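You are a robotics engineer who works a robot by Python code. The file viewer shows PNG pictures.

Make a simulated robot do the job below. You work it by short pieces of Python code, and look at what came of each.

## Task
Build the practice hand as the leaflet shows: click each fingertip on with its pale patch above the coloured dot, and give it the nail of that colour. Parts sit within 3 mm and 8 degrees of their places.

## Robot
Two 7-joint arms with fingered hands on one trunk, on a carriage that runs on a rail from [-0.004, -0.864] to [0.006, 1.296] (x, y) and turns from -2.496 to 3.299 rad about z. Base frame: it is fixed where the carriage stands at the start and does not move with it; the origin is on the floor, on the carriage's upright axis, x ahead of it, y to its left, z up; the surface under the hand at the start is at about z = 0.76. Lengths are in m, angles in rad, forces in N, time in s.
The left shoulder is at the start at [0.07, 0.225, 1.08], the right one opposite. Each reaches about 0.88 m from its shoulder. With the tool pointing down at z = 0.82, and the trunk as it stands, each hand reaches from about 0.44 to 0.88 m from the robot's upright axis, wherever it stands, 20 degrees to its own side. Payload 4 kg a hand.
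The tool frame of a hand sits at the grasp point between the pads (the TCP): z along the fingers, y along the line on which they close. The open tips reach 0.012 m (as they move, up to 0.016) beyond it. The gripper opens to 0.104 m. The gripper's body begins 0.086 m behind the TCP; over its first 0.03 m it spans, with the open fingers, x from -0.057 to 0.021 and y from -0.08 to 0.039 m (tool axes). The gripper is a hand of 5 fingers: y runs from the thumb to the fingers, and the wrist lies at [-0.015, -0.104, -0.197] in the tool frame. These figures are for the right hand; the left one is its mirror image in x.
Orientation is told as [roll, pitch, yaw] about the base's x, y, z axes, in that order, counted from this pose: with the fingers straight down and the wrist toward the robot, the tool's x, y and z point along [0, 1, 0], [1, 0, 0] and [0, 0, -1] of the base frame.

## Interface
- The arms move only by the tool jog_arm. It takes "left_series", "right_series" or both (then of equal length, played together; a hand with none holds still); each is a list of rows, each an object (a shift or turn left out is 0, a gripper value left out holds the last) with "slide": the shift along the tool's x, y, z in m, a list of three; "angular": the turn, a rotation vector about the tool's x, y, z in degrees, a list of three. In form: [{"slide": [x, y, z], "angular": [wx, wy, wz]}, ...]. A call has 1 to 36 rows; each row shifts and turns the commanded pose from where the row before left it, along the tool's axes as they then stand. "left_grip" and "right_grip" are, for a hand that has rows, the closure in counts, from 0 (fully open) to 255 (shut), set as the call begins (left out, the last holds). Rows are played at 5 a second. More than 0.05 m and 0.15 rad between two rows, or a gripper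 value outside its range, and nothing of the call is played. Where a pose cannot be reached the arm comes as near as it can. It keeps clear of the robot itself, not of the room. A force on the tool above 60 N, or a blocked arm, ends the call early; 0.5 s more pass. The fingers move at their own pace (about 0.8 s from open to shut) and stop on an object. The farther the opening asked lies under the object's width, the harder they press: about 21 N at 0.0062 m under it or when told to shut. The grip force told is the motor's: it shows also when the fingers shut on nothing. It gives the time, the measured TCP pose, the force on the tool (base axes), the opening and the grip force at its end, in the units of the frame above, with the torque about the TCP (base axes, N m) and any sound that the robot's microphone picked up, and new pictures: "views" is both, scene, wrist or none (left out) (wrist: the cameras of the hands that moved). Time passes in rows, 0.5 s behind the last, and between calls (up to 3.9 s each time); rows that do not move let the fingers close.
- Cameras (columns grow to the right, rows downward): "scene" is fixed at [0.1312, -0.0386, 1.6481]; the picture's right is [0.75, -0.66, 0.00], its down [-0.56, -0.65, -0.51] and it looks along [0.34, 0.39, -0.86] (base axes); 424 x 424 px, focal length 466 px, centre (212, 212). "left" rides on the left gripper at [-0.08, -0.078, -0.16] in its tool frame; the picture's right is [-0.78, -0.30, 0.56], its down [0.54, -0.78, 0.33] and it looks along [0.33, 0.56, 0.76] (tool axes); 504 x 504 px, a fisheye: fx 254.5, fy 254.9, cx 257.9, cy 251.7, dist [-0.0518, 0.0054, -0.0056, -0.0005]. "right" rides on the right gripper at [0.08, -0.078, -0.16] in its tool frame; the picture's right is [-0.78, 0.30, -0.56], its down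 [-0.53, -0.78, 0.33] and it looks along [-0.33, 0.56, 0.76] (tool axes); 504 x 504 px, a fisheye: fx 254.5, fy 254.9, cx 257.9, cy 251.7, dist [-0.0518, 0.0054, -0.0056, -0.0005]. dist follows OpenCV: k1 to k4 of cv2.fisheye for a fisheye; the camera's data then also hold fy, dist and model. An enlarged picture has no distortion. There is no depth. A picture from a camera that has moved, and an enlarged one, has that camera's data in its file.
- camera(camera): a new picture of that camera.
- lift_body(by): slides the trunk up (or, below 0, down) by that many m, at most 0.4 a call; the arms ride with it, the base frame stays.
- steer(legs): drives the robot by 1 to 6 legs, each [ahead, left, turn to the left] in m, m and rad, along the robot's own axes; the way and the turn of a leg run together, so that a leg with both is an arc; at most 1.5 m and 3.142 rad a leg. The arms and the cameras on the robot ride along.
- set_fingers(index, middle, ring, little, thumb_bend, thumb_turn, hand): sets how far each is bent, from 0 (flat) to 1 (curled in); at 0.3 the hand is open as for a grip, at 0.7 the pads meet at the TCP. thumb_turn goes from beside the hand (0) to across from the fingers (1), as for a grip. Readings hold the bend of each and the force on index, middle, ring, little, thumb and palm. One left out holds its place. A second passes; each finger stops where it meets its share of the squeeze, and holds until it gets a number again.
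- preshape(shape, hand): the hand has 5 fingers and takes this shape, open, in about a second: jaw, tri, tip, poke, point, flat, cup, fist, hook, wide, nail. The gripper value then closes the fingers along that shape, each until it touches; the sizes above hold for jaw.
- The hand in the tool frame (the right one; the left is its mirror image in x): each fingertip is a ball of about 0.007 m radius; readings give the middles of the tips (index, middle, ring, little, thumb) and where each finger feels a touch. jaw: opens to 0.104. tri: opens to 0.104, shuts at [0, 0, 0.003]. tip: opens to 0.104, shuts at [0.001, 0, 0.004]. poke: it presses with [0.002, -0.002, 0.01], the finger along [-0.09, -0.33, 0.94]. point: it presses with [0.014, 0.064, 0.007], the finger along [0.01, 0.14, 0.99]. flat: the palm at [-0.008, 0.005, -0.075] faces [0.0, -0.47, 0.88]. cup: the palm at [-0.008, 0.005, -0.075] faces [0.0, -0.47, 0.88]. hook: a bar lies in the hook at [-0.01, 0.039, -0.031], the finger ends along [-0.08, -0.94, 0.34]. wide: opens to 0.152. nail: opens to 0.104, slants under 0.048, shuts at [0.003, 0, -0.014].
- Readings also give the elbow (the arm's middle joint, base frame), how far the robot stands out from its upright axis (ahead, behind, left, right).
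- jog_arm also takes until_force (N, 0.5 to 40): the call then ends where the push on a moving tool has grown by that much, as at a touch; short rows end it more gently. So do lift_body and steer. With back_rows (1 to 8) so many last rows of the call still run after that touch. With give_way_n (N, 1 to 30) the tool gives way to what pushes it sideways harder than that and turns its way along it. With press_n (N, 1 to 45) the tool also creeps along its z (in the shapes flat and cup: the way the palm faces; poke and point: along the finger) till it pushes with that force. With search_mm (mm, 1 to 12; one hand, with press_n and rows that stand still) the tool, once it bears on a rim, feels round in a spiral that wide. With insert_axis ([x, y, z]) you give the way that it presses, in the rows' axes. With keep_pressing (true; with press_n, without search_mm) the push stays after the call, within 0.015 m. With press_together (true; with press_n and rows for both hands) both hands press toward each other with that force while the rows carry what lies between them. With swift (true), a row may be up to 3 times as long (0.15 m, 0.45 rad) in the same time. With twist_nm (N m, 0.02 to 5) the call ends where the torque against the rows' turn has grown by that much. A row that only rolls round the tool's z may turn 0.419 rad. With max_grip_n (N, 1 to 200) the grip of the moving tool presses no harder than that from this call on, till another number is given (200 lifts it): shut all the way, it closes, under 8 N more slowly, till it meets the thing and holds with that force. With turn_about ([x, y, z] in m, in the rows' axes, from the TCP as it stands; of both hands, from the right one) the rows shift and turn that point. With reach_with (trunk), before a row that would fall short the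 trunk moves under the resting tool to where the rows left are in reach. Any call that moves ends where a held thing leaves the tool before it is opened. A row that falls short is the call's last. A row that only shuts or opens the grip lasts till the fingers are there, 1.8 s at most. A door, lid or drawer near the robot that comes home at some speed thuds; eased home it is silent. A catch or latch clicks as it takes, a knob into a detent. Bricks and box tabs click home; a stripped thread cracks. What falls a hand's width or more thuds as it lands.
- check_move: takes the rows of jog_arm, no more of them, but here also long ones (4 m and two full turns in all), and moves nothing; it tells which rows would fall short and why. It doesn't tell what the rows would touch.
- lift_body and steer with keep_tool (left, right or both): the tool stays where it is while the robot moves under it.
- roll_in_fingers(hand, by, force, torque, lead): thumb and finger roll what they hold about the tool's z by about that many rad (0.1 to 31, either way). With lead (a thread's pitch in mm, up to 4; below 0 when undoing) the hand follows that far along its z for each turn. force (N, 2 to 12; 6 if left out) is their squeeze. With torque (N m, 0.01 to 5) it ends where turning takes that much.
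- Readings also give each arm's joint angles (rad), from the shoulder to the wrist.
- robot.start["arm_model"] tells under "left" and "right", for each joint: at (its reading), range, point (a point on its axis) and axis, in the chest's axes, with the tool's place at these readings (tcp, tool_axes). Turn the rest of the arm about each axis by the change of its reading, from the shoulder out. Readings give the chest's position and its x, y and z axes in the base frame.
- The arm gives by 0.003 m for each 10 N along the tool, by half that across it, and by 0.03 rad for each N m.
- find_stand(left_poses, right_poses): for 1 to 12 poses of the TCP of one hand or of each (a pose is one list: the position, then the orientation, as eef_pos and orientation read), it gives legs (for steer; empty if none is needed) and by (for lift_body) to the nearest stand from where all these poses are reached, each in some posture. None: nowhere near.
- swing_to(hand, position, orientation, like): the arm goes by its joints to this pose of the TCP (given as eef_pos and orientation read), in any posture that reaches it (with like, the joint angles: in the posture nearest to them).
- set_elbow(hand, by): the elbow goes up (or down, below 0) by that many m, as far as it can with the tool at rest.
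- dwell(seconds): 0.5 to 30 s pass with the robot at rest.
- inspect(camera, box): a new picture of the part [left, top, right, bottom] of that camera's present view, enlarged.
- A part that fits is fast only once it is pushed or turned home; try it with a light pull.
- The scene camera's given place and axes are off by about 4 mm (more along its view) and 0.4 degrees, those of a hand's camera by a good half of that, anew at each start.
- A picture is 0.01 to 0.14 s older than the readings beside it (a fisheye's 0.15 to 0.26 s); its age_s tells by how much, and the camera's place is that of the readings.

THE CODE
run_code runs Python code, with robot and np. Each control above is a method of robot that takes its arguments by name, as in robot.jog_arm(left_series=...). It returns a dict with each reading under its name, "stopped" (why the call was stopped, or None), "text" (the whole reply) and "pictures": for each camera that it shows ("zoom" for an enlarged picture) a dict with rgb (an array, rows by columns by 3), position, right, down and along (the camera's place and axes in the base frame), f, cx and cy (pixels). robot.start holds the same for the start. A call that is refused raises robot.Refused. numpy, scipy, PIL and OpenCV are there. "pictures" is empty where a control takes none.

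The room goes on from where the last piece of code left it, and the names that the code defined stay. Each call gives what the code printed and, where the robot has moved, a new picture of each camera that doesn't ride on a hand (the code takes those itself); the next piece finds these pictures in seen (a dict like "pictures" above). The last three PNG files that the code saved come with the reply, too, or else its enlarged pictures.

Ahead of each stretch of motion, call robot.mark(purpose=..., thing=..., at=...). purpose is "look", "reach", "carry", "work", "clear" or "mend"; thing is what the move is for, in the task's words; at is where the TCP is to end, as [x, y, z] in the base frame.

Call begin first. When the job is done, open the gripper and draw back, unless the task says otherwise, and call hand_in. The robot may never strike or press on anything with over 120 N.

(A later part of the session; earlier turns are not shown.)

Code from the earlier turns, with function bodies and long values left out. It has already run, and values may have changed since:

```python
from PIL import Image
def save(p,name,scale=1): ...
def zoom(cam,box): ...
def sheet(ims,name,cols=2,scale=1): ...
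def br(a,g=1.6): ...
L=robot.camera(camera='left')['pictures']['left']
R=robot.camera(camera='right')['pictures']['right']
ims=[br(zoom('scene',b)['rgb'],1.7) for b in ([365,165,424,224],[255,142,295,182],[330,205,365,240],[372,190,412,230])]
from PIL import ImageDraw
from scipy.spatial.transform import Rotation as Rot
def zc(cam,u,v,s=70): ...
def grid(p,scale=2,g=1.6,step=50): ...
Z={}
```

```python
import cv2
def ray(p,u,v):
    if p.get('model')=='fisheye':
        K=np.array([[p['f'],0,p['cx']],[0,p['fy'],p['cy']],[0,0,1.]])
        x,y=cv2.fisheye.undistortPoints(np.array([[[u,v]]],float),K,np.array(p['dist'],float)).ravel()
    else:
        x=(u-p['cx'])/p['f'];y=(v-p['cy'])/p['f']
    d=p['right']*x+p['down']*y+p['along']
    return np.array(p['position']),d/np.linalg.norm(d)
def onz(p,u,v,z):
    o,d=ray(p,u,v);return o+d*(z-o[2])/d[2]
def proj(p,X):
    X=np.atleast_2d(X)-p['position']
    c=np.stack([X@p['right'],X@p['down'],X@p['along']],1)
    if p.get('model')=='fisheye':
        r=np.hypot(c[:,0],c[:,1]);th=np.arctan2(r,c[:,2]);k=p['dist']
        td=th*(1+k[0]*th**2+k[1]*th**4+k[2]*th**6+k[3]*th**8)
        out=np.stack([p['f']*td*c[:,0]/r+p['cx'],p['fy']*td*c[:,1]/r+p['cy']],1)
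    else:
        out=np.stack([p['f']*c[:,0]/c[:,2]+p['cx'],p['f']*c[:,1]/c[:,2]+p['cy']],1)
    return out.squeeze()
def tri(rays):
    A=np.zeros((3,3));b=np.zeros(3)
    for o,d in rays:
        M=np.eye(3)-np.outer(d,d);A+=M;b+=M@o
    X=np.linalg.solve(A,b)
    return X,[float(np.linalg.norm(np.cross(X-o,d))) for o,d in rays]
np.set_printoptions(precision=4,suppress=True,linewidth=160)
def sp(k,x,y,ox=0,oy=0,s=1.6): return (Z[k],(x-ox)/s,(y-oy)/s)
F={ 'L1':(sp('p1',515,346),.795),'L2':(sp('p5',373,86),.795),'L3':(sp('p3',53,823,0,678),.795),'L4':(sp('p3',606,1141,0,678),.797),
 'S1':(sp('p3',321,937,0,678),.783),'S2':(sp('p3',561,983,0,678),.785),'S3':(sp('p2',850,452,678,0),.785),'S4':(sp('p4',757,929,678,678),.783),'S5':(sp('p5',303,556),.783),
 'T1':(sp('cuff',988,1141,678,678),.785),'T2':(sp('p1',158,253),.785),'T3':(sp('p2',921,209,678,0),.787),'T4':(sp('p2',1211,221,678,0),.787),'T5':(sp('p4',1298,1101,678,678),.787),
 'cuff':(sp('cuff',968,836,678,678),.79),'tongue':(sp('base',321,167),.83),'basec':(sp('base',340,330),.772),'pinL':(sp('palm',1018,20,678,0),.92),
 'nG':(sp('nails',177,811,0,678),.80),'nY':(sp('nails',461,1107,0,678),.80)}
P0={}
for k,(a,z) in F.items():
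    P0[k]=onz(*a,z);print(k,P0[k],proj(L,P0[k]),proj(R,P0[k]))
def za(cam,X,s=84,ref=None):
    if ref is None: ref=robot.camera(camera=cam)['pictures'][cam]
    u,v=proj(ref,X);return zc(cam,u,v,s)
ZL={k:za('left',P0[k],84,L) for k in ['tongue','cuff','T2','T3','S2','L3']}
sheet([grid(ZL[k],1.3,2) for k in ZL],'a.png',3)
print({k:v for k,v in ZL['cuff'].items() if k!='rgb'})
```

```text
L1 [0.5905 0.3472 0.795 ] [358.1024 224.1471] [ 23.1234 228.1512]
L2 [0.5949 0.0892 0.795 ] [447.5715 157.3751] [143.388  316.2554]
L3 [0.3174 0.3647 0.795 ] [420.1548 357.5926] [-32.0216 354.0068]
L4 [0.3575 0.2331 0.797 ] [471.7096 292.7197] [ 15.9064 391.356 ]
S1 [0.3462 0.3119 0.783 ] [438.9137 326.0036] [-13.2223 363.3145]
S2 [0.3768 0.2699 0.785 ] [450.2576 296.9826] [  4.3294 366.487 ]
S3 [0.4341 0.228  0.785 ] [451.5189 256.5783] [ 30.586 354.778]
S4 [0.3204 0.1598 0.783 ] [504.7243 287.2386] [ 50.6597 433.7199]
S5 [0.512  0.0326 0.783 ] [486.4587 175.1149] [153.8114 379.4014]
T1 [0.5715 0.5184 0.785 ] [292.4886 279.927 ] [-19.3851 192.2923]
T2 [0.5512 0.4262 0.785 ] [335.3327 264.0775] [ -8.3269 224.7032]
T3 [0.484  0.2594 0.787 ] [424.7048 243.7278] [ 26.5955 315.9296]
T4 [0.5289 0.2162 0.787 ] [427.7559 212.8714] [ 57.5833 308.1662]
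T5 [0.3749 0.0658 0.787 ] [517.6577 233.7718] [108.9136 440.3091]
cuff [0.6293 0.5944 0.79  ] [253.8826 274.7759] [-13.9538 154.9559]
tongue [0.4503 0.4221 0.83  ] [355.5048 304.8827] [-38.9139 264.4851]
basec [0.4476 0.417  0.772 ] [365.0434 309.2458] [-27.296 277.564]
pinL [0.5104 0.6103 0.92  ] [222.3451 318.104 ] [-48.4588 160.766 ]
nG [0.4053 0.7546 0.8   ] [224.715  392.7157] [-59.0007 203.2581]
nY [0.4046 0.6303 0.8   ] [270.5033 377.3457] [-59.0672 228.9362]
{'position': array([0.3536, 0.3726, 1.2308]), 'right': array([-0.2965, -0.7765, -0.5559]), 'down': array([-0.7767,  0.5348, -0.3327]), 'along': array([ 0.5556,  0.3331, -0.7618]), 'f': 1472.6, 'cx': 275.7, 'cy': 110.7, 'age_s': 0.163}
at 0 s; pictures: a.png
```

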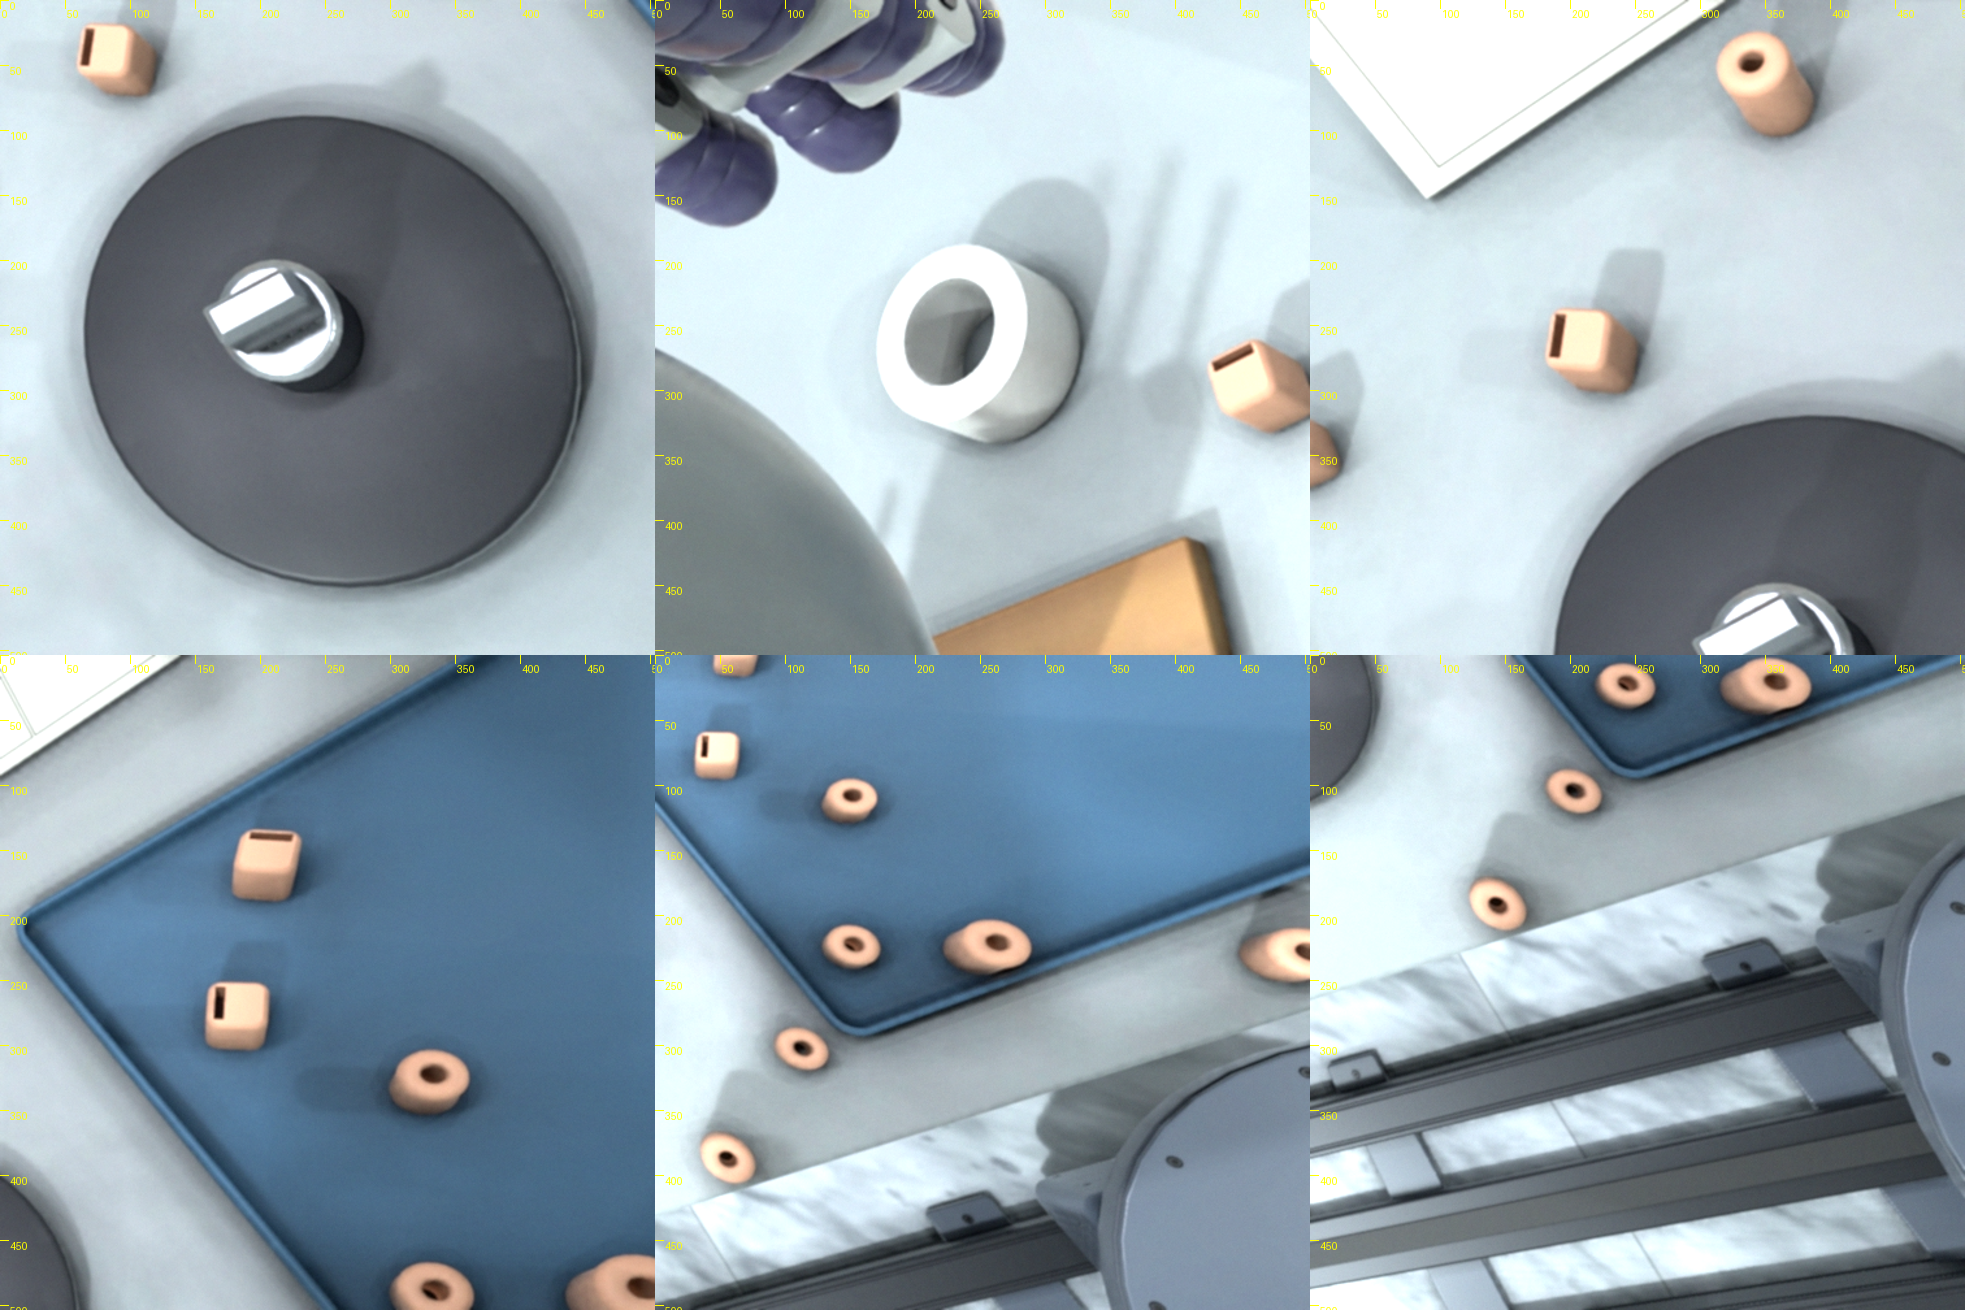

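```python
import time, pickle
from scipy.optimize import least_squares
R0=np.array([[0,1,0],[1,0,0],[0,0,-1.]]).T
def o2R(o): return Rot.from_euler('xyz',o).as_matrix()@R0
def R2o(Rm): return Rot.from_matrix(Rm@R0.T).as_euler('xyz')
AM=robot.start['arm_model']
def fk(h,q,full=False):
    m=AM[h];Rc=np.eye(3);t=np.zeros(3);pts=[];ax=[]
    for i in range(7):
        a=np.array(m['axis'][i]);a=a/np.linalg.norm(a);p=np.array(m['point'][i])
        pts.append(Rc@p+t);ax.append(Rc@a)
        Ri=Rot.from_rotvec(a*(q[i]-m['at'][i])).as_matrix()
        t=Rc@(p-Ri@p)+t;Rc=Rc@Ri
    P=Rc@np.array(m['tcp'])+t;Rt=Rc@np.array(m['tool_axes']).T
    return (P,Rt,np.array(pts),np.array(ax)) if full else (P,Rt)
def ik(h,P,Rt,chest,q0,it=80,w=0.05):
    rg=np.array(AM[h]['range']);q=np.array(q0,float);P=np.array(P)-chest;mid=rg.mean(1);half=(rg[:,1]-rg[:,0])/2
    for k in range(it):
        p,r,pts,ax=fk(h,q,True)
        e=np.r_[P-p,0.3*Rot.from_matrix(Rt@r.T).as_rotvec()]
        J=np.r_[np.cross(ax,p-pts).T,0.3*ax.T]
        Ji=J.T@np.linalg.inv(J@J.T+1e-4*np.eye(6))
        dq=Ji@e+(np.eye(7)-Ji@J)@(-((q-mid)/half)**5*(0.5 if k<it-12 else 0))
        q=np.clip(q+dq*min(1,0.3/max(1e-9,abs(dq).max())),rg[:,0]+.01,rg[:,1]-.01)
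    p,r=fk(h,q);e=np.linalg.norm(np.r_[P-p,0.3*Rot.from_matrix(Rt@r.T).as_rotvec()])
    return q,e,np.min(np.minimum(q-rg[:,0],rg[:,1]-q))
print(robot.start['left_eef_pos'],robot.start['left_orientation'],robot.start['left_joint angles'])
qL=np.array(AM['left']['at']);qR=np.array(AM['right']['at'])
for h,q in(('left',qL),('right',qR)):
    print(fk(h,q,True)[2])
# scene scale of table, leaflet
S0=robot.camera(camera='scene')['pictures']['scene']
for n,(u,v) in dict(leafL=(234,154),leafR=(378,273),corner=(262,390),edge=(22,130),back=(255,80),back2=(205,42)).items(): print(n,onz(S0,u,v,0.76))
a=tri([ray(S0,291,33),ray(L,343/1.6,215/1.6)]);print('leaf top left',a)
a=tri([ray(S0,234,154),ray(L,497/1.6,393/1.6)]);print('leaf bot left',a)
a=tri([ray(R,(1286-806)/1.6,270/1.6),ray(L,608/1.6,48/1.6)]);print('leaf top right',a)
a=tri([ray(R,(1090-806)/1.6,499/1.6),ray(S0,378,273)]);print('leaf bot right',a)
```

```text
[0.4319, 0.4523, 1.0713] [0.001, -0.001, 0.001] [0.22, 1.525, 0.44, 1.965, 1.539, -1.599, 0.374]
[[ 0.07    0.155   0.    ]
 [ 0.07    0.225   0.    ]
 [ 0.071   0.3269 -0.0045]
 [ 0.0891  0.565  -0.0027]
 [ 0.1697  0.5462  0.0608]
 [ 0.3276  0.4665  0.1876]
 [ 0.3607  0.4665  0.1437]]
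[[ 0.07   -0.155   0.    ]
 [ 0.07   -0.225   0.    ]
 [ 0.1697 -0.2425  0.0128]
 [ 0.4048 -0.2642  0.0483]
 [ 0.4495 -0.1753  0.0797]
 [ 0.5038  0.0258  0.1426]
 [ 0.5369  0.0258  0.0987]]
leafL [0.6288 0.4496 0.76  ]
leafR [0.6429 0.0265 0.76  ]
corner [0.3029 0.0202 0.76  ]
edge [0.2832 0.8519 0.76  ]
back [0.8402 0.5965 0.76  ]
back2 [0.8386 0.7997 0.76  ]
leaf top left (array([0.7809, 0.4597, 1.0224]), [0.0018170416339985894, 0.001817041633998795])
leaf bot left (array([0.6407, 0.4605, 0.7407]), [0.0009041590677587435, 0.0009041590677588752])
leaf top right (array([0.7895, 0.037 , 1.0218]), [0.00010085989719495642, 0.00010085989719462605])
leaf bot right (array([0.6441, 0.0308, 0.751 ]), [0.0051101613987323624, 0.005110161398732367])
at 0 s; pictures: none, as the robot has not moved
```

```python
from scipy import ndimage as ndi
def skin(rgb):
    a=rgb.astype(float);return (a[...,0]-a[...,2])/(a.sum(2)+30)
def edges(p,uv,thr=0.06,feat=None,mask=None,maxd=45,step=3):
    a=p['rgb'].astype(float)
    m=(ndi.gaussian_filter(skin(p['rgb']),1)>thr) if mask is None else mask
    m=ndi.binary_opening(m,iterations=2);m=ndi.binary_fill_holes(m)
    lab,n=ndi.label(m)
    if n==0: return None
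    ys,xs=np.nonzero(lab);d=np.hypot(xs-uv[0],ys-uv[1]);i=d.argmin()
    if d[i]>maxd: return None
    m=(lab==lab[ys[i],xs[i]])
    if m[0].any() or m[-1].any() or m[:,0].any() or m[:,-1].any(): pass
    c=max(cv2.findContours(m.astype(np.uint8),cv2.RETR_EXTERNAL,cv2.CHAIN_APPROX_NONE)[0],key=len)[:,0,:].astype(float)
    cs=ndi.gaussian_filter1d(c,3,axis=0,mode='wrap');t=np.roll(cs,-1,0)-np.roll(cs,1,0);t/=np.linalg.norm(t,axis=1)[:,None]+1e-9
    nrm=np.c_[-t[:,1],t[:,0]]
    if ((cs-cs.mean(0))*nrm).sum()<0: nrm=-nrm
    f=ndi.gaussian_filter(a[...,0]-a[...,2],0.7) if feat is None else feat
    s=np.arange(-5,5.01,0.25);out=[]
    for q,nn in zip(cs[::step],nrm[::step]):
        if min(q)<7 or max(q)>a.shape[0]-8: continue
        pr=ndi.map_coordinates(f,[q[1]+s*nn[1],q[0]+s*nn[0]],order=1)
        g=-np.gradient(ndi.gaussian_filter1d(pr,2));g=np.clip(g-0.5*g.max(),0,None)
        if g.sum()>0: out.append(q+nn*(g*s).sum()/g.sum())
    return np.array(out)
PIX=0.5  # pixel index -> continuous coordinate
def normxy(p,e): return np.c_[(e[:,0]+PIX-p['cx'])/p['f'],(e[:,1]+PIX-p['cy'])/p['f']]
def meta(p): return {k:v for k,v in p.items() if k!='rgb'}
names=['L1','L2','L3','L4','S1','S2','S3','S4','S5','T1','T2','T3','T4','T5']
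OBS=[];ims=[]
def drawpts(p,e,crop=None,g=1.5,sc=2,col='lime',im=None):
    im=Image.fromarray(br(p['rgb'],g)).resize((p['rgb'].shape[1]*sc,p['rgb'].shape[0]*sc),Image.BICUBIC);d=ImageDraw.Draw(im)
    for x,y in e: d.ellipse([(x+.5)*sc-1,(y+.5)*sc-1,(x+.5)*sc+1,(y+.5)*sc+1],fill=col)
    if crop:
        c=(e.max(0)+e.min(0))/2*sc;im=im.crop((int(c[0]-crop),int(c[1]-crop),int(c[0]+crop),int(c[1]+crop)))
    return im
for cam,ref,s in(('scene',S0,70),('left',L,70),('right',R,70)):
    for k in names:
        X=P0[k]-[0,0,0.012]
        u,v=proj(ref,X)
        if cam!='scene' and np.hypot(u-258,v-252)>235: continue
        p=zc(cam,u,v,s);uv=proj(p,X)
        e=edges(p,uv,maxd=60)
        if e is None or len(e)<15: print('none',cam,k);continue
        OBS.append(dict(cam=cam,stop=0,name=k,p=p,e=e));im=drawpts(p,e,130);ImageDraw.Draw(im).text((3,3),cam+k,fill='yellow');ims.append(im)
sheet(ims,'a.png',6)
print(len(OBS),[ (o['cam'],o['name'],o['p']['f']) for o in OBS[14:]])
```

```text
29 [('left', 'L1', 1429.6), ('left', 'L2', 565.4), ('left', 'L3', 715.3), ('left', 'L4', 540.1), ('left', 'S1', 693.0), ('left', 'S2', 691.4), ('left', 'S3', 763.4), ('left', 'T1', 1726.6), ('left', 'T2', 1577.4), ('left', 'T3', 982.7), ('left', 'T4', 891.5), ('right', 'L1', 492.2), ('right', 'L2', 1215.0), ('right', 'S5', 984.8), ('right', 'T4', 597.4)]
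at 0 s; pictures: a.png
```

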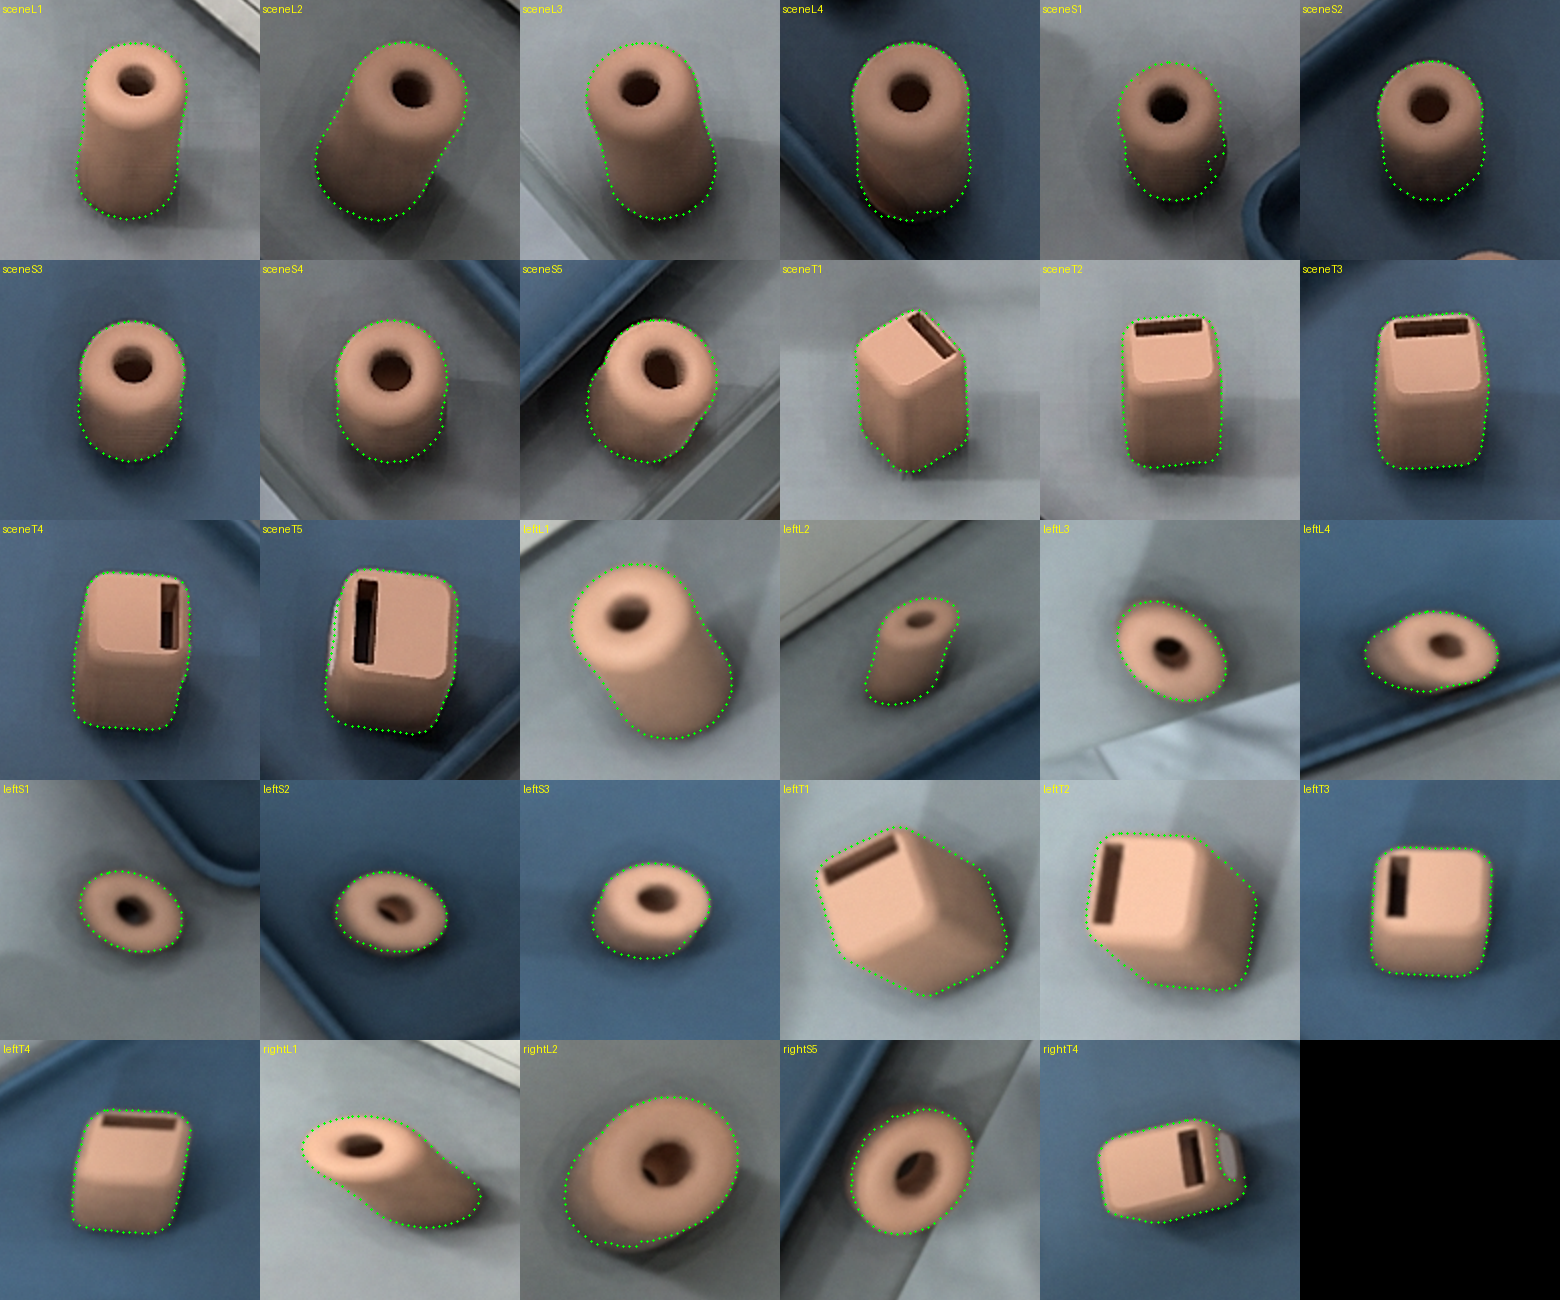

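```python
def planes(p,e,n=24):
    xy=normxy(p,e);th=np.arange(n)*2*np.pi/n;D=np.c_[np.cos(th),np.sin(th)]
    s=(xy@D.T).max(0);N=np.c_[D,-s];return N/np.linalg.norm(N,axis=1)[:,None]
def camR(p):
    M=np.c_[p['right'],p['down'],p['along']];U,_,V=np.linalg.svd(M);return U@V
def supp(kind,N,SH):
    nxy=np.hypot(N[:,0],N[:,1]);nz=N[:,2]
    if kind in 'LS':
        r,h,ro=SH['r'],SH['h'+kind],SH['ro']
        return (r-ro)*nxy+(h/2-ro)*abs(nz)+ro+h/2*nz
    a,h,r1,ro=SH['a'],SH['hT'],SH['r1'],SH['roT']
    return (a-r1)*(abs(N[:,0])+abs(N[:,1]))+(r1-ro)*nxy+(h/2-ro)*abs(nz)+ro+h/2*nz
def Rz(a): c,s=np.cos(a),np.sin(a);return np.array([[c,-s,0],[s,c,0],[0,0,1.]])
intray=['L4','S2','S3','T3','T4','T5']
yaw0=dict(T1=0,T2=52,T3=51,T4=-43,T5=136)
PAR={}
for k in names: PAR[k]=np.r_[P0[k][:2],np.radians(yaw0.get(k,0))]
PAR['z']=np.array([0.755,0.003]);PAR['shape']=np.array([.009,.034,.021,.002,.009,.024,.003,.0015])
for c in('scene','left','right'): PAR[c]=np.zeros(6)
SHK=['r','hL','hS','ro','a','hT','r1','roT']
for o in OBS: o['N']=planes(o['p'],o['e']);o['R']=camR(o['p']);o['C']=np.array(o['p']['position'])
PTS=[] # point observations: dict(cam,stop,name,d(cam frame),R,C,sig)
def campose(o,P):
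    c=P[o['cam']];Rm=o['R']@Rot.from_rotvec(c[3:]).as_matrix();C=o['C']+o['R']@c[:3]
    k=('st',o['cam'],o['stop'])
    if k in P:
        C=C+P[k][:3];Rm=Rot.from_rotvec(P[k][3:]).as_matrix()@Rm
    return Rm,C
def resid(P,per=False):
    SH=dict(zip(SHK,P['shape']));out=[];info=[]
    for o in OBS:
        Rm,C=campose(o,P);k=o['name'];X=np.r_[P[k][:2],P['z'][0]+(P['z'][1] if k in intray else 0)]
        N=o['N']@Rm.T;r=N@(X-C)+supp(k[0],N@Rz(P[k][2]),SH)
        out.append(r/0.0005);info.append((o['cam'],o['stop'],k,round(float(np.sqrt((r**2).mean())*1e3),2)))
    for o in PTS:
        Rm,C=campose(o,P);d=Rm@o['d'];r=np.cross(P[o['name']]-C,d)
        out.append(r/o['sig']);info.append((o['cam'],o['stop'],o['name'],round(float(np.linalg.norm(r)*1e3),2)))
    out.append(P['scene']/np.array([.004,.004,.008,.007,.007,.007]))
    for c in('left','right'): out.append(P[c]/np.array([.0022,.0022,.003,.004,.004,.004]))
    for k in P:
        if isinstance(k,tuple): out.append(P[k]/np.array([.0005]*3+[.001]*3))
    out.append(np.array([P[k][2] for k in names if k[0]!='T']))
    out.append(np.array([(P['z'][0]-0.76)/0.01]))
    return info if per else np.concatenate(out)
def BA(verbose=True):
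    for o in OBS+PTS:
        if o['cam']!='scene': PAR.setdefault(('st',o['cam'],o['stop']),np.zeros(6))
    ks=list(PAR);ix=np.cumsum([0]+[len(PAR[k]) for k in ks])
    un=lambda x:{k:x[ix[i]:ix[i+1]] for i,k in enumerate(ks)}
    s=least_squares(lambda x:resid(un(x)),np.concatenate([PAR[k] for k in ks]),loss='soft_l1',f_scale=1.5,x_scale='jac',max_nfev=30)
    PAR.update(un(s.x.copy()));sd=un(np.sqrt(np.diag(np.linalg.pinv(s.jac.T@s.jac))))
    if verbose:
        for k in ks: print(k,PAR[k],'+-',sd[k])
        print(resid(PAR,True))
    return sd
t=time.time();sd=BA();print(time.time()-t)
```

```text
L1 [ 0.5897  0.356  -0.    ] +- [0.0028 0.0022 1.    ]
L2 [ 0.5915  0.1001 -0.    ] +- [0.0028 0.0025 1.    ]
L3 [0.3193 0.3748 0.    ] +- [0.0023 0.0022 1.    ]
L4 [ 0.3578  0.2429 -0.    ] +- [0.0021 0.0019 1.    ]
S1 [ 0.3475  0.3223 -0.    ] +- [0.0022 0.002  1.    ]
S2 [ 0.3771  0.2794 -0.    ] +- [0.0021 0.0019 1.    ]
S3 [0.4333 0.2376 0.    ] +- [0.0021 0.0019 1.    ]
S4 [ 0.3214  0.1713 -0.    ] +- [0.0022 0.0021 1.    ]
S5 [0.5097 0.0442 0.    ] +- [0.0023 0.0029 1.    ]
T1 [ 0.5709  0.5257 -0.0876] +- [0.0029 0.0033 0.0291]
T2 [0.55   0.4333 0.9439] +- [0.0026 0.0026 0.0282]
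T3 [0.4809 0.2662 0.9148] +- [0.0022 0.0019 0.0271]
T4 [ 0.5253  0.2243 -0.779 ] +- [0.0024 0.002  0.023 ]
T5 [0.3728 0.0765 2.295 ] +- [0.002  0.0026 0.0378]
z [0.7649 0.0041] +- [0.0049 0.0003]
shape [0.0088 0.0353 0.0208 0.0027 0.0087 0.0263 0.004  0.0021] +- [0.0001 0.0021 0.0022 0.0015 0.0001 0.0021 0.0004 0.0016]
scene [ 0.0008  0.0004  0.0099  0.0086 -0.0069  0.0075] +- [0.0024 0.0024 0.0062 0.0019 0.0021 0.0026]
left [ 0.0008 -0.0016 -0.0027  0.0008  0.0005 -0.0006] +- [0.0019 0.0021 0.0024 0.0026 0.0024 0.0025]
right [-0.0024 -0.0003 -0.0007  0.0036 -0.0032  0.0046] +- [0.0024 0.0018 0.0024 0.0033 0.0035 0.003 ]
('st', 'left', 0) [ 0.     -0.0001  0.0001 -0.0001 -0.     -0.    ] +- [0.0005 0.0005 0.0005 0.001  0.001  0.001 ]
('st', 'right', 0) [-0.      0.0001 -0.      0.0003 -0.0001 -0.    ] +- [0.0005 0.0005 0.0005 0.001  0.001  0.001 ]
[('scene', 0, 'L1', 0.24), ('scene', 0, 'L2', 0.29), ('scene', 0, 'L3', 0.32), ('scene', 0, 'L4', 0.5), ('scene', 0, 'S1', 0.31), ('scene', 0, 'S2', 0.22), ('scene', 0, 'S3', 0.14), ('scene', 0, 'S4', 0.16), ('scene', 0, 'S5', 0.19), ('scene', 0, 'T1', 0.12), ('scene', 0, 'T2', 0.11), ('scene', 0, 'T3', 0.09), ('scene', 0, 'T4', 0.1), ('scene', 0, 'T5', 0.08), ('left', 0, 'L1', 0.24), ('left', 0, 'L2', 0.23), ('left', 0, 'L3', 0.38), ('left', 0, 'L4', 0.44), ('left', 0, 'S1', 0.39), ('left', 0, 'S2', 0.46), ('left', 0, 'S3', 0.16), ('left', 0, 'T1', 0.1), ('left', 0, 'T2', 0.08), ('left', 0, 'T3', 0.1), ('left', 0, 'T4', 0.12), ('right', 0, 'L1', 0.15), ('right', 0, 'L2', 0.37), ('right', 0, 'S5', 0.84), ('right', 0, 'T4', 0.4)]
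4.368408203125
at 0 s; pictures: none, as the robot has not moved
```

```python
def bestik(h,P,Rt,chest,n=5,seed=0):
    rng=np.random.default_rng(seed);rg=np.array(AM[h]['range']);best=None
    seeds=[qL,np.array([0.22,1.525,0.44,1.965,-1.539,1.599,-0.374]),qR,np.array([.6,.6,-.3,1.6,0,1,0])]+[rng.uniform(rg[:,0],rg[:,1]) for _ in range(n)]
    res=[]
    for s in seeds:
        q,e,m=ik(h,P,Rt,chest,s,50)
        if e<2e-3: res.append((round(m,2),q))
    res.sort(key=lambda a:-a[0]);return res
for h in('left','right'):
    print(h)
    ch=np.array([0,0.33,1.2])
    for P in ([0.447,0.425,0.95],):
        for yaw in(-135,-90,-45,0,45,90,135,180):
            r=bestik(h,P,o2R([0,0,np.radians(yaw)]),ch,3);print(P,yaw,[(m,np.round(q,2).tolist()) for m,q in r[:2]])
```

```text
left
[0.447, 0.425, 0.95] -135 [(np.float64(0.64), [1.48, 0.67, -1.6, 1.69, -1.01, 1.37, 1.71])]
[0.447, 0.425, 0.95] -90 [(np.float64(0.53), [1.06, 0.82, -1.1, 1.98, 1.61, -1.21, -0.55]), (np.float64(0.46), [1.47, 0.88, -1.61, 1.98, -1.33, 0.93, 2.54])]
[0.447, 0.425, 0.95] -45 [(np.float64(0.26), [1.51, 0.92, -1.69, 2.25, -2.11, 0.93, -2.44]), (np.float64(0.26), [1.54, 0.92, -1.72, 2.25, -2.11, 0.92, -2.43])]
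[0.447, 0.425, 0.95] 0 [(np.float64(0.19), [1.66, 0.67, -1.86, 2.32, -2.33, 1.44, -1.38])]
[0.447, 0.425, 0.95] 45 [(np.float64(0.38), [1.93, 0.3, -2.1, 2.13, -1.85, 1.59, -0.54])]
[0.447, 0.425, 0.95] 90 [(np.float64(0.33), [1.92, 0.17, -2.12, 1.83, -1.37, 1.68, -0.07])]
[0.447, 0.425, 0.95] 135 [(np.float64(0.27), [1.82, 0.22, -2.05, 1.58, -1.04, 1.74, 0.42]), (np.float64(0.27), [1.82, 0.22, -2.05, 1.58, -1.04, 1.74, 0.42])]
[0.447, 0.425, 0.95] 180 [(np.float64(0.36), [1.66, 0.42, -1.86, 1.52, -0.91, 1.65, 1.03]), (np.float64(0.36), [1.66, 0.42, -1.86, 1.52, -0.91, 1.65, 1.03])]
right
[0.447, 0.425, 0.95] -135 [(np.float64(0.1), [1.68, -0.3, -1.94, 0.99, -0.98, 1.89, 0.45]), (np.float64(0.1), [1.68, -0.3, -1.94, 0.99, -0.98, 1.89, 0.45])]
[0.447, 0.425, 0.95] -90 [(np.float64(0.07), [1.79, -0.33, -1.99, 1.24, -1.26, 1.83, -0.11])]
[0.447, 0.425, 0.95] -45 [(np.float64(0.17), [1.86, -0.23, -1.98, 1.62, -1.65, 1.64, -0.56])]
[0.447, 0.425, 0.95] 0 [(np.float64(0.41), [1.81, 0.01, -1.93, 1.92, -2.08, 1.39, -1.11])]
[0.447, 0.425, 0.95] 45 [(np.float64(0.53), [1.63, 0.29, -1.8, 1.98, -2.19, 1.01, -2.0]), (np.float64(0.53), [1.64, 0.29, -1.8, 1.98, -2.19, 1.01, -2.0])]
[0.447, 0.425, 0.95] 90 [(np.float64(0.18), [2.11, 0.05, -2.39, 1.77, -0.17, 0.27, 2.06])]
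[0.447, 0.425, 0.95] 135 [(np.float64(0.57), [1.5, 0.17, -1.62, 1.4, -1.02, 1.24, 1.89])]
[0.447, 0.425, 0.95] 180 [(np.float64(0.3), [1.58, -0.1, -1.78, 1.07, -0.87, 1.67, 1.13])]
at 0 s; pictures: none, as the robot has not moved
```

```python
D=np.radians
def track(h,poses,chest,q0):
    q=np.array(q0);out=[]
    for P,o in poses:
        q,e,m=ik(h,P,o2R(o),chest,q,40);out.append((e,m,q.copy()))
    return out
def line(a,b,n=6): return [(np.array(a[0])*(1-t)+np.array(b[0])*t,np.array(a[1])*(1-t)+np.array(b[1])*t) for t in np.linspace(0,1,n)]
home=([0.447,0.425,0.97],[0,0,0])
ty=dict(T1=-185,T2=-126,T3=-128,T4=-224.6,T5=-48.5)
for cy,cz in((0.2,1.2),(0.3,1.2),(0.3,1.28),(0.4,1.25)):
    ch=np.array([0,cy,cz]);print(ch)
    q,e,m=ik('right',home[0],o2R(home[1]),ch,qR);print(' home',round(e,4),round(m,2),np.round(q,2))
    s=''
    for k in names:
        tr=track('right',line(home,(np.r_[PAR[k][:2],0.785],[0,0,D(ty.get(k,0))])),ch,q)
        s+=' %s:%.3f/%.2f'%(k,max(t[0] for t in tr),min(t[1] for t in tr))
    print(s)
    q,e,m=ik('left',home[0],o2R(home[1]),ch,qL);print(' homeL',round(e,4),round(m,2),np.round(q,2));s=''
    for k,P,y in(('cuff',[.628,.6,.785],0),('nG',[.405,.76,.8],0),('nY',[.405,.635,.8],0),('T1',[.571,.526,.785],-185),('T2',[.55,.433,.785],-126),('T4',[.525,.224,.785],135)):
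        tr=track('left',line(home,(P,[0,0,D(y)])),ch,q);s+=' %s:%.3f/%.2f'%(k,max(t[0] for t in tr),min(t[1] for t in tr))
    print(s)
rp=[[*PAR[k][:2],0.785,0,0,0] for k in['L1','L2','L3','L4','S1','S4','S5']]+[[0.447,0.425,0.88,0,0,0],[0.447,0.47,0.98,0,0,0]]
lp=[[.628,.6,.785,0,0,0],[.405,.76,.8,0,0,0],[0.447,0.425,0.79,0,0,0],[0.447,0.39,1.0,0,0,0]]
rp=[[float(x) for x in p] for p in rp]
print(robot.find_stand(left_poses=lp,right_poses=rp)['text'])
```

```text
[0.  0.2 1.2]
 home 0.0 0.07 [ 1.77 -0.33 -1.83  1.48 -1.99  1.44 -1.25]
 L1:0.000/0.07 L2:0.000/0.07 L3:0.000/0.06 L4:0.000/0.07 S1:0.000/0.07 S2:0.000/0.07 S3:0.000/0.07 S4:0.000/0.07 S5:0.000/0.07 T1:0.321/0.01 T2:0.284/0.01 T3:0.016/0.01 T4:0.065/0.01 T5:0.000/0.07
 homeL 0.0 0.11 [-0.78  2.24  0.51  2.41  0.83 -0.92  1.72]
 cuff:0.140/0.01 nG:0.000/0.11 nY:0.000/0.11 T1:0.252/0.01 T2:0.208/0.01 T4:0.320/0.01
[0.  0.3 1.2]
 home 0.0 0.33 [ 1.85 -0.07 -1.9   1.84 -2.01  1.4  -1.14]
 L1:0.000/0.33 L2:0.000/0.28 L3:0.000/0.25 L4:0.000/0.08 S1:0.000/0.29 S2:0.000/0.18 S3:0.000/0.11 S4:0.051/0.01 S5:0.000/0.15 T1:0.246/0.01 T2:0.167/0.01 T3:0.000/0.23 T4:0.000/0.19 T5:0.000/0.24
 homeL 0.0 0.03 [-1.01  2.53  0.84  2.37  0.91 -1.11  1.94]
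 cuff:0.132/0.01 nG:0.000/0.03 nY:0.000/0.03 T1:0.278/0.01 T2:0.243/0.01 T4:0.395/0.01
[0.   0.3  1.28]
 home 0.0 0.31 [ 1.64 -0.09 -1.97  1.78 -2.21  1.41 -1.1 ]
 L1:0.000/0.31 L2:0.000/0.15 L3:0.000/0.19 L4:0.013/0.01 S1:0.000/0.11 S2:0.000/0.02 S3:0.009/0.01 S4:0.057/0.01 S5:0.004/0.01 T1:0.290/0.01 T2:0.243/0.01 T3:0.000/0.23 T4:0.000/0.18 T5:0.000/0.16
 homeL 0.0429 0.01 [-1.14  2.56  0.72  2.3   0.64 -1.11  2.12]
 cuff:0.255/0.01 nG:0.084/0.01 nY:0.150/0.01 T1:0.354/0.01 T2:0.329/0.01 T4:0.446/0.01
[0.   0.4  1.25]
 home 0.0 0.43 [ 1.73  0.21 -1.99  2.08 -2.25  1.4  -1.11]
 L1:0.000/0.26 L2:0.000/0.21 L3:0.000/0.07 L4:0.096/0.01 S1:0.018/0.01 S2:0.053/0.01 S3:0.048/0.01 S4:0.151/0.01 S5:0.000/0.13 T1:0.095/0.01 T2:0.097/0.01 T3:0.000/0.33 T4:0.000/0.28 T5:0.010/0.01
 homeL 0.1499 0.01 [-1.14  2.56  1.01  2.25  0.86 -1.29  2.12]
 cuff:0.249/0.01 nG:0.150/0.01 nY:0.150/0.01 T1:0.368/0.01 T2:0.348/0.01 T4:0.504/0.01
legs: [[0.0013, 0.2956, 0.0]]
by: 0.1
at 0 s; pictures: scene
```

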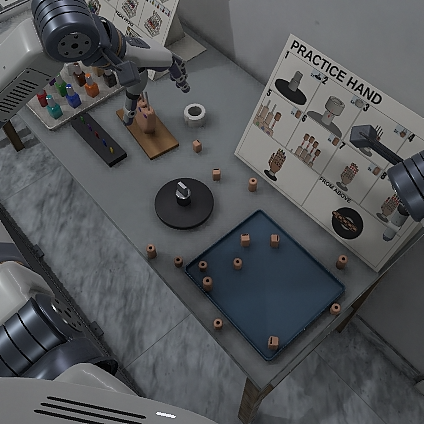

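```python
def rod(a,t):
    K=np.array([[0,-a[2],a[1]],[a[2],0,-a[0]],[-a[1],a[0],0]]);return np.eye(3)+np.sin(t)*K+(1-np.cos(t))*K@K
AMn={h:dict(ax=np.array(AM[h]['axis'])/np.linalg.norm(AM[h]['axis'],axis=1)[:,None],pt=np.array(AM[h]['point']),at=np.array(AM[h]['at']),rg=np.array(AM[h]['range'])) for h in AM}
def fk(h,q,full=False):
    m=AMn[h];Rc=np.eye(3);t=np.zeros(3);pts=[];ax=[]
    for i in range(7):
        a=m['ax'][i];p=m['pt'][i];pts.append(Rc@p+t);ax.append(Rc@a)
        Ri=rod(a,q[i]-m['at'][i]);t=Rc@(p-Ri@p)+t;Rc=Rc@Ri
    P=Rc@np.array(AM[h]['tcp'])+t;Rt=Rc@np.array(AM[h]['tool_axes']).T
    return (P,Rt,np.array(pts),np.array(ax)) if full else (P,Rt)
def ik(h,P,Rt,chest,q0,it=30):
    rg=AMn[h]['rg'];q=np.clip(np.array(q0,float),rg[:,0]+.02,rg[:,1]-.02);P=np.array(P)-chest
    for k in range(it):
        p,r,pts,ax=fk(h,q,True)
        e=np.r_[P-p,0.3*Rot.from_matrix(Rt@r.T).as_rotvec()]
        J=np.r_[np.cross(ax,p-pts).T,0.3*ax.T]
        lo=q-rg[:,0];hi=rg[:,1]-q;mu=2e-6
        g=mu*(1/lo-1/hi);H=mu*(1/lo**2+1/hi**2)
        dq=np.linalg.solve(J.T@J+np.diag(H+(3e-4 if k<4 else 3e-5)),J.T@e+g)
        dq*=min(1,0.35/max(1e-9,abs(dq).max()));q=q+np.clip(dq,-.7*lo,.7*hi)
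    p,r=fk(h,q);e=np.linalg.norm(np.r_[P-p,0.3*Rot.from_matrix(Rt@r.T).as_rotvec()])
    return q,e,np.min(np.minimum(q-rg[:,0],rg[:,1]-q))
def track(h,poses,chest,q0,it=12):
    q=np.array(q0);out=[]
    for P,o in poses:
        q,e,m=ik(h,P,o2R(o),chest,q,it);out.append((e,m,q.copy()))
    return out
def test(h,ch,q0,items):
    q,e,m=ik(h,home[0],o2R(home[1]),ch,q0,60);print(h,ch,'home',round(e,4),round(m,2),np.round(q,2),'elbow',fk(h,q,True)[2][3]+ch);s=''
    for k,P,y in items:
        tr=track(h,line(home,(P,[0,0,D(y)]),10),ch,q);s+=' %s(%d):%.3f/%.2f'%(k,y,max(t[0] for t in tr),min(t[1] for t in tr))
    print(s)
it_all=[(k,np.r_[PAR[k][:2],0.785],ty.get(k,0)) for k in names]+[('T4',[.525,.224,.785],135),('T1',[.571,.526,.785],175)]
it_l=[('cuff',[.628,.6,.785],0),('nG',[.405,.76,.8],0),('nY',[.405,.635,.8],0),('base',[.447,.425,.79],0)]
for cz in(1.08,1.2): test('left',np.array([0,0,cz]),qL,it_l+it_all);test('left',np.array([0,0,cz]),qR,it_l+it_all)
for ch in([0,.2,1.18],[0,.3,1.18]):
    test('right',np.array(ch),qR,it_all);test('left',np.array(ch),qL,it_l+it_all[9:]);test('left',np.array(ch),qR,it_l+it_all[9:])
```

```text
left [0.   0.   1.08] home 0.0 0.39 [-0.    1.35  0.46  2.12  1.31 -1.49  0.44] elbow [0.0878 0.5584 1.0129]
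 cuff(0):0.000/0.39 nG(0):0.000/0.39 nY(0):0.000/0.39 base(0):0.000/0.35 L1(0):0.000/0.39 L2(0):0.051/0.00 L3(0):0.003/0.00 L4(0):0.029/0.00 S1(0):0.013/0.00 S2(0):0.007/0.00 S3(0):0.000/0.11 S4(0):0.057/0.00 S5(0):0.069/0.00 T1(-185):0.102/0.00 T2(-126):0.000/0.15 T3(-128):0.000/0.34 T4(-224):0.005/0.00 T5(-48):0.000/0.03 T4(135):0.084/0.00 T1(175):0.063/0.00
left [0.   0.   1.08] home 0.0 0.37 [ 0.61  1.8  -0.45  2.12 -1.62  1.04 -2.63] elbow [0.0452 0.558  1.1468]
 cuff(0):0.073/0.00 nG(0):0.149/0.00 nY(0):0.053/0.00 base(0):0.000/0.35 L1(0):0.000/0.38 L2(0):0.000/0.33 L3(0):0.003/0.00 L4(0):0.029/0.00 S1(0):0.013/0.00 S2(0):0.007/0.00 S3(0):0.000/0.11 S4(0):0.057/0.00 S5(0):0.000/0.20 T1(-185):0.350/0.00 T2(-126):0.243/0.00 T3(-128):0.223/0.00 T4(-224):0.409/0.00 T5(-48):0.000/0.03 T4(135):0.000/0.18 T1(175):0.063/0.00
left [0.  0.  1.2] home 0.0 0.36 [-0.25  1.14  0.42  2.15  1.05 -1.31  0.38] elbow [0.0544 0.5378 1.0663]
 cuff(0):0.000/0.36 nG(0):0.000/0.36 nY(0):0.000/0.36 base(0):0.000/0.36 L1(0):0.000/0.36 L2(0):0.000/0.34 L3(0):0.000/0.20 L4(0):0.000/0.12 S1(0):0.000/0.18 S2(0):0.000/0.19 S3(0):0.000/0.25 S4(0):0.000/0.02 S5(0):0.000/0.26 T1(-185):0.135/0.00 T2(-126):0.000/0.18 T3(-128):0.000/0.36 T4(-224):0.054/0.00 T5(-48):0.000/0.16 T4(135):0.023/0.00 T1(175):0.079/0.08
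left [0.  0.  1.2] home 0.0 0.36 [ 0.41  1.78 -0.65  2.15 -1.95  0.72 -2.43] elbow [0.0606 0.5598 1.2615]
 cuff(0):0.082/0.00 nG(0):0.112/0.00 nY(0):0.000/0.36 base(0):0.000/0.33 L1(0):0.000/0.36 L2(0):0.000/0.27 L3(0):0.016/0.00 L4(0):0.049/0.00 S1(0):0.002/0.01 S2(0):0.002/0.01 S3(0):0.003/0.00 S4(0):0.051/0.00 S5(0):0.000/0.18 T1(-185):0.337/0.00 T2(-126):0.160/0.00 T3(-128):0.086/0.00 T4(-224):0.500/0.00 T5(-48):0.000/0.16 T4(135):0.000/0.25 T1(175):0.077/0.08
right [0.   0.2  1.18] home 0.0001 0.09 [ 1.72 -0.31 -1.73  1.49 -2.04  1.53 -1.3 ] elbow [0.3845 0.0974 1.2255]
 L1(0):0.000/0.09 L2(0):0.000/0.09 L3(0):0.000/0.09 L4(0):0.000/0.09 S1(0):0.000/0.09 S2(0):0.000/0.09 S3(0):0.000/0.09 S4(0):0.000/0.09 S5(0):0.000/0.09 T1(-185):0.213/0.00 T2(-126):0.169/0.00 T3(-128):0.001/0.02 T4(-224):0.016/0.00 T5(-48):0.000/0.09 T4(135):0.093/0.00 T1(175):0.494/0.00
left [0.   0.2  1.18] home 0.0001 0.1 [-0.72  2.21  0.54  2.41  0.92 -0.94  1.64] elbow [0.2235 0.6908 1.3275]
 cuff(0):0.028/0.00 nG(0):0.000/0.10 nY(0):0.000/0.10 base(0):0.014/0.00 T1(-185):0.112/0.00 T2(-126):0.086/0.00 T3(-128):0.117/0.00 T4(-224):0.231/0.00 T5(-48):0.201/0.00 T4(135):0.245/0.00 T1(175):0.128/0.00
left [0.   0.2  1.18] home 0.0001 0.1 [ 1.28  1.18 -1.3   2.41 -2.25  1.43 -1.91] elbow [0.2126 0.732  1.143 ]
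 cuff(0):0.000/0.10 nG(0):0.000/0.10 nY(0):0.000/0.10 base(0):0.000/0.06 T1(-185):0.299/0.00 T2(-126):0.122/0.00 T3(-128):0.103/0.00 T4(-224):0.299/0.00 T5(-48):0.000/0.09 T4(135):0.000/0.10 T1(175):0.000/0.10
right [0.   0.3  1.18] home 0.0 0.35 [ 1.87 -0.05 -1.85  1.84 -1.98  1.43 -1.17] elbow [0.3951 0.1123 1.2743]
 L1(0):0.000/0.35 L2(0):0.000/0.32 L3(0):0.000/0.28 L4(0):0.000/0.15 S1(0):0.000/0.32 S2(0):0.000/0.23 S3(0):0.000/0.18 S4(0):0.004/0.00 S5(0):0.000/0.20 T1(-185):0.122/0.00 T2(-126):0.072/0.00 T3(-128):0.000/0.24 T4(-224):0.000/0.19 T5(-48):0.000/0.20 T4(135):0.126/0.00 T1(175):0.380/0.00
left [0.   0.3  1.18] home 0.0001 0.08 [-1.    2.48  0.91  2.37  0.98 -1.15  1.86] elbow [0.3114 0.7206 1.3193]
 cuff(0):0.040/0.00 nG(0):0.000/0.08 nY(0):0.000/0.08 base(0):0.066/0.00 T1(-185):0.138/0.00 T2(-126):0.115/0.00 T3(-128):0.175/0.00 T4(-224):0.297/0.00 T5(-48):0.284/0.00 T4(135):0.312/0.00 T1(175):0.169/0.00
left [0.   0.3  1.18] home 0.0001 0.14 [ 1.66  0.81 -1.71  2.37 -2.23  1.48 -1.52] elbow [0.3176 0.758  1.1984]
 cuff(0):0.000/0.14 nG(0):0.000/0.08 nY(0):0.000/0.08 base(0):0.000/0.11 T1(-185):0.280/0.00 T2(-126):0.122/0.00 T3(-128):0.064/0.00 T4(-224):0.280/0.00 T5(-48):0.000/0.14 T4(135):0.021/0.00 T1(175):0.000/0.14
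at 0 s; pictures: none, as the robot has not moved
```

```python
def cor(p,cam,stop=None):
    o=dict(cam=cam,stop=stop,R=camR(p),C=np.array(p['position']));Rm,C=campose(o,PAR)
    q=dict(p);q.update(position=C,right=Rm[:,0],down=Rm[:,1],along=Rm[:,2]);return q
def view(p,c,half=70,out=700,g=1.5,pts=None,step=10):
    x0,y0=int(round(c[0]-half)),int(round(c[1]-half));sc=out/(2*half)
    im=Image.fromarray(br(p['rgb'],g)).crop((x0,y0,x0+2*half,y0+2*half)).resize((out,out),Image.BICUBIC);d=ImageDraw.Draw(im)
    for k in range((x0//step+1)*step,x0+2*half,step):
        d.line([((k-x0)*sc,0),((k-x0)*sc,6)],fill='yellow')
        if k%(2*step)==0:d.text(((k-x0)*sc-8,7),str(k),fill='yellow')
    for k in range((y0//step+1)*step,y0+2*half,step):
        d.line([(0,(k-y0)*sc),(6,(k-y0)*sc)],fill='yellow')
        if k%(2*step)==0:d.text((8,(k-y0)*sc-5),str(k),fill='yellow')
    if pts is not None:
        for P_,col in pts:
            for x,y in np.atleast_2d(P_): d.ellipse([(x-x0)*sc-1.2,(y-y0)*sc-1.2,(x-x0)*sc+1.2,(y-y0)*sc+1.2],fill=col)
    return im
sheet([view(Z['base'],(207,155),90,g=1.2),view(ZL['tongue'],(215,250),90,g=1.2),view(Z['cuff'],(182,125),90,g=1.0),view(ZL['cuff'],(248,262),90,g=1.0)],'a.png')
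```

```text
at 0 s; pictures: a.png
```

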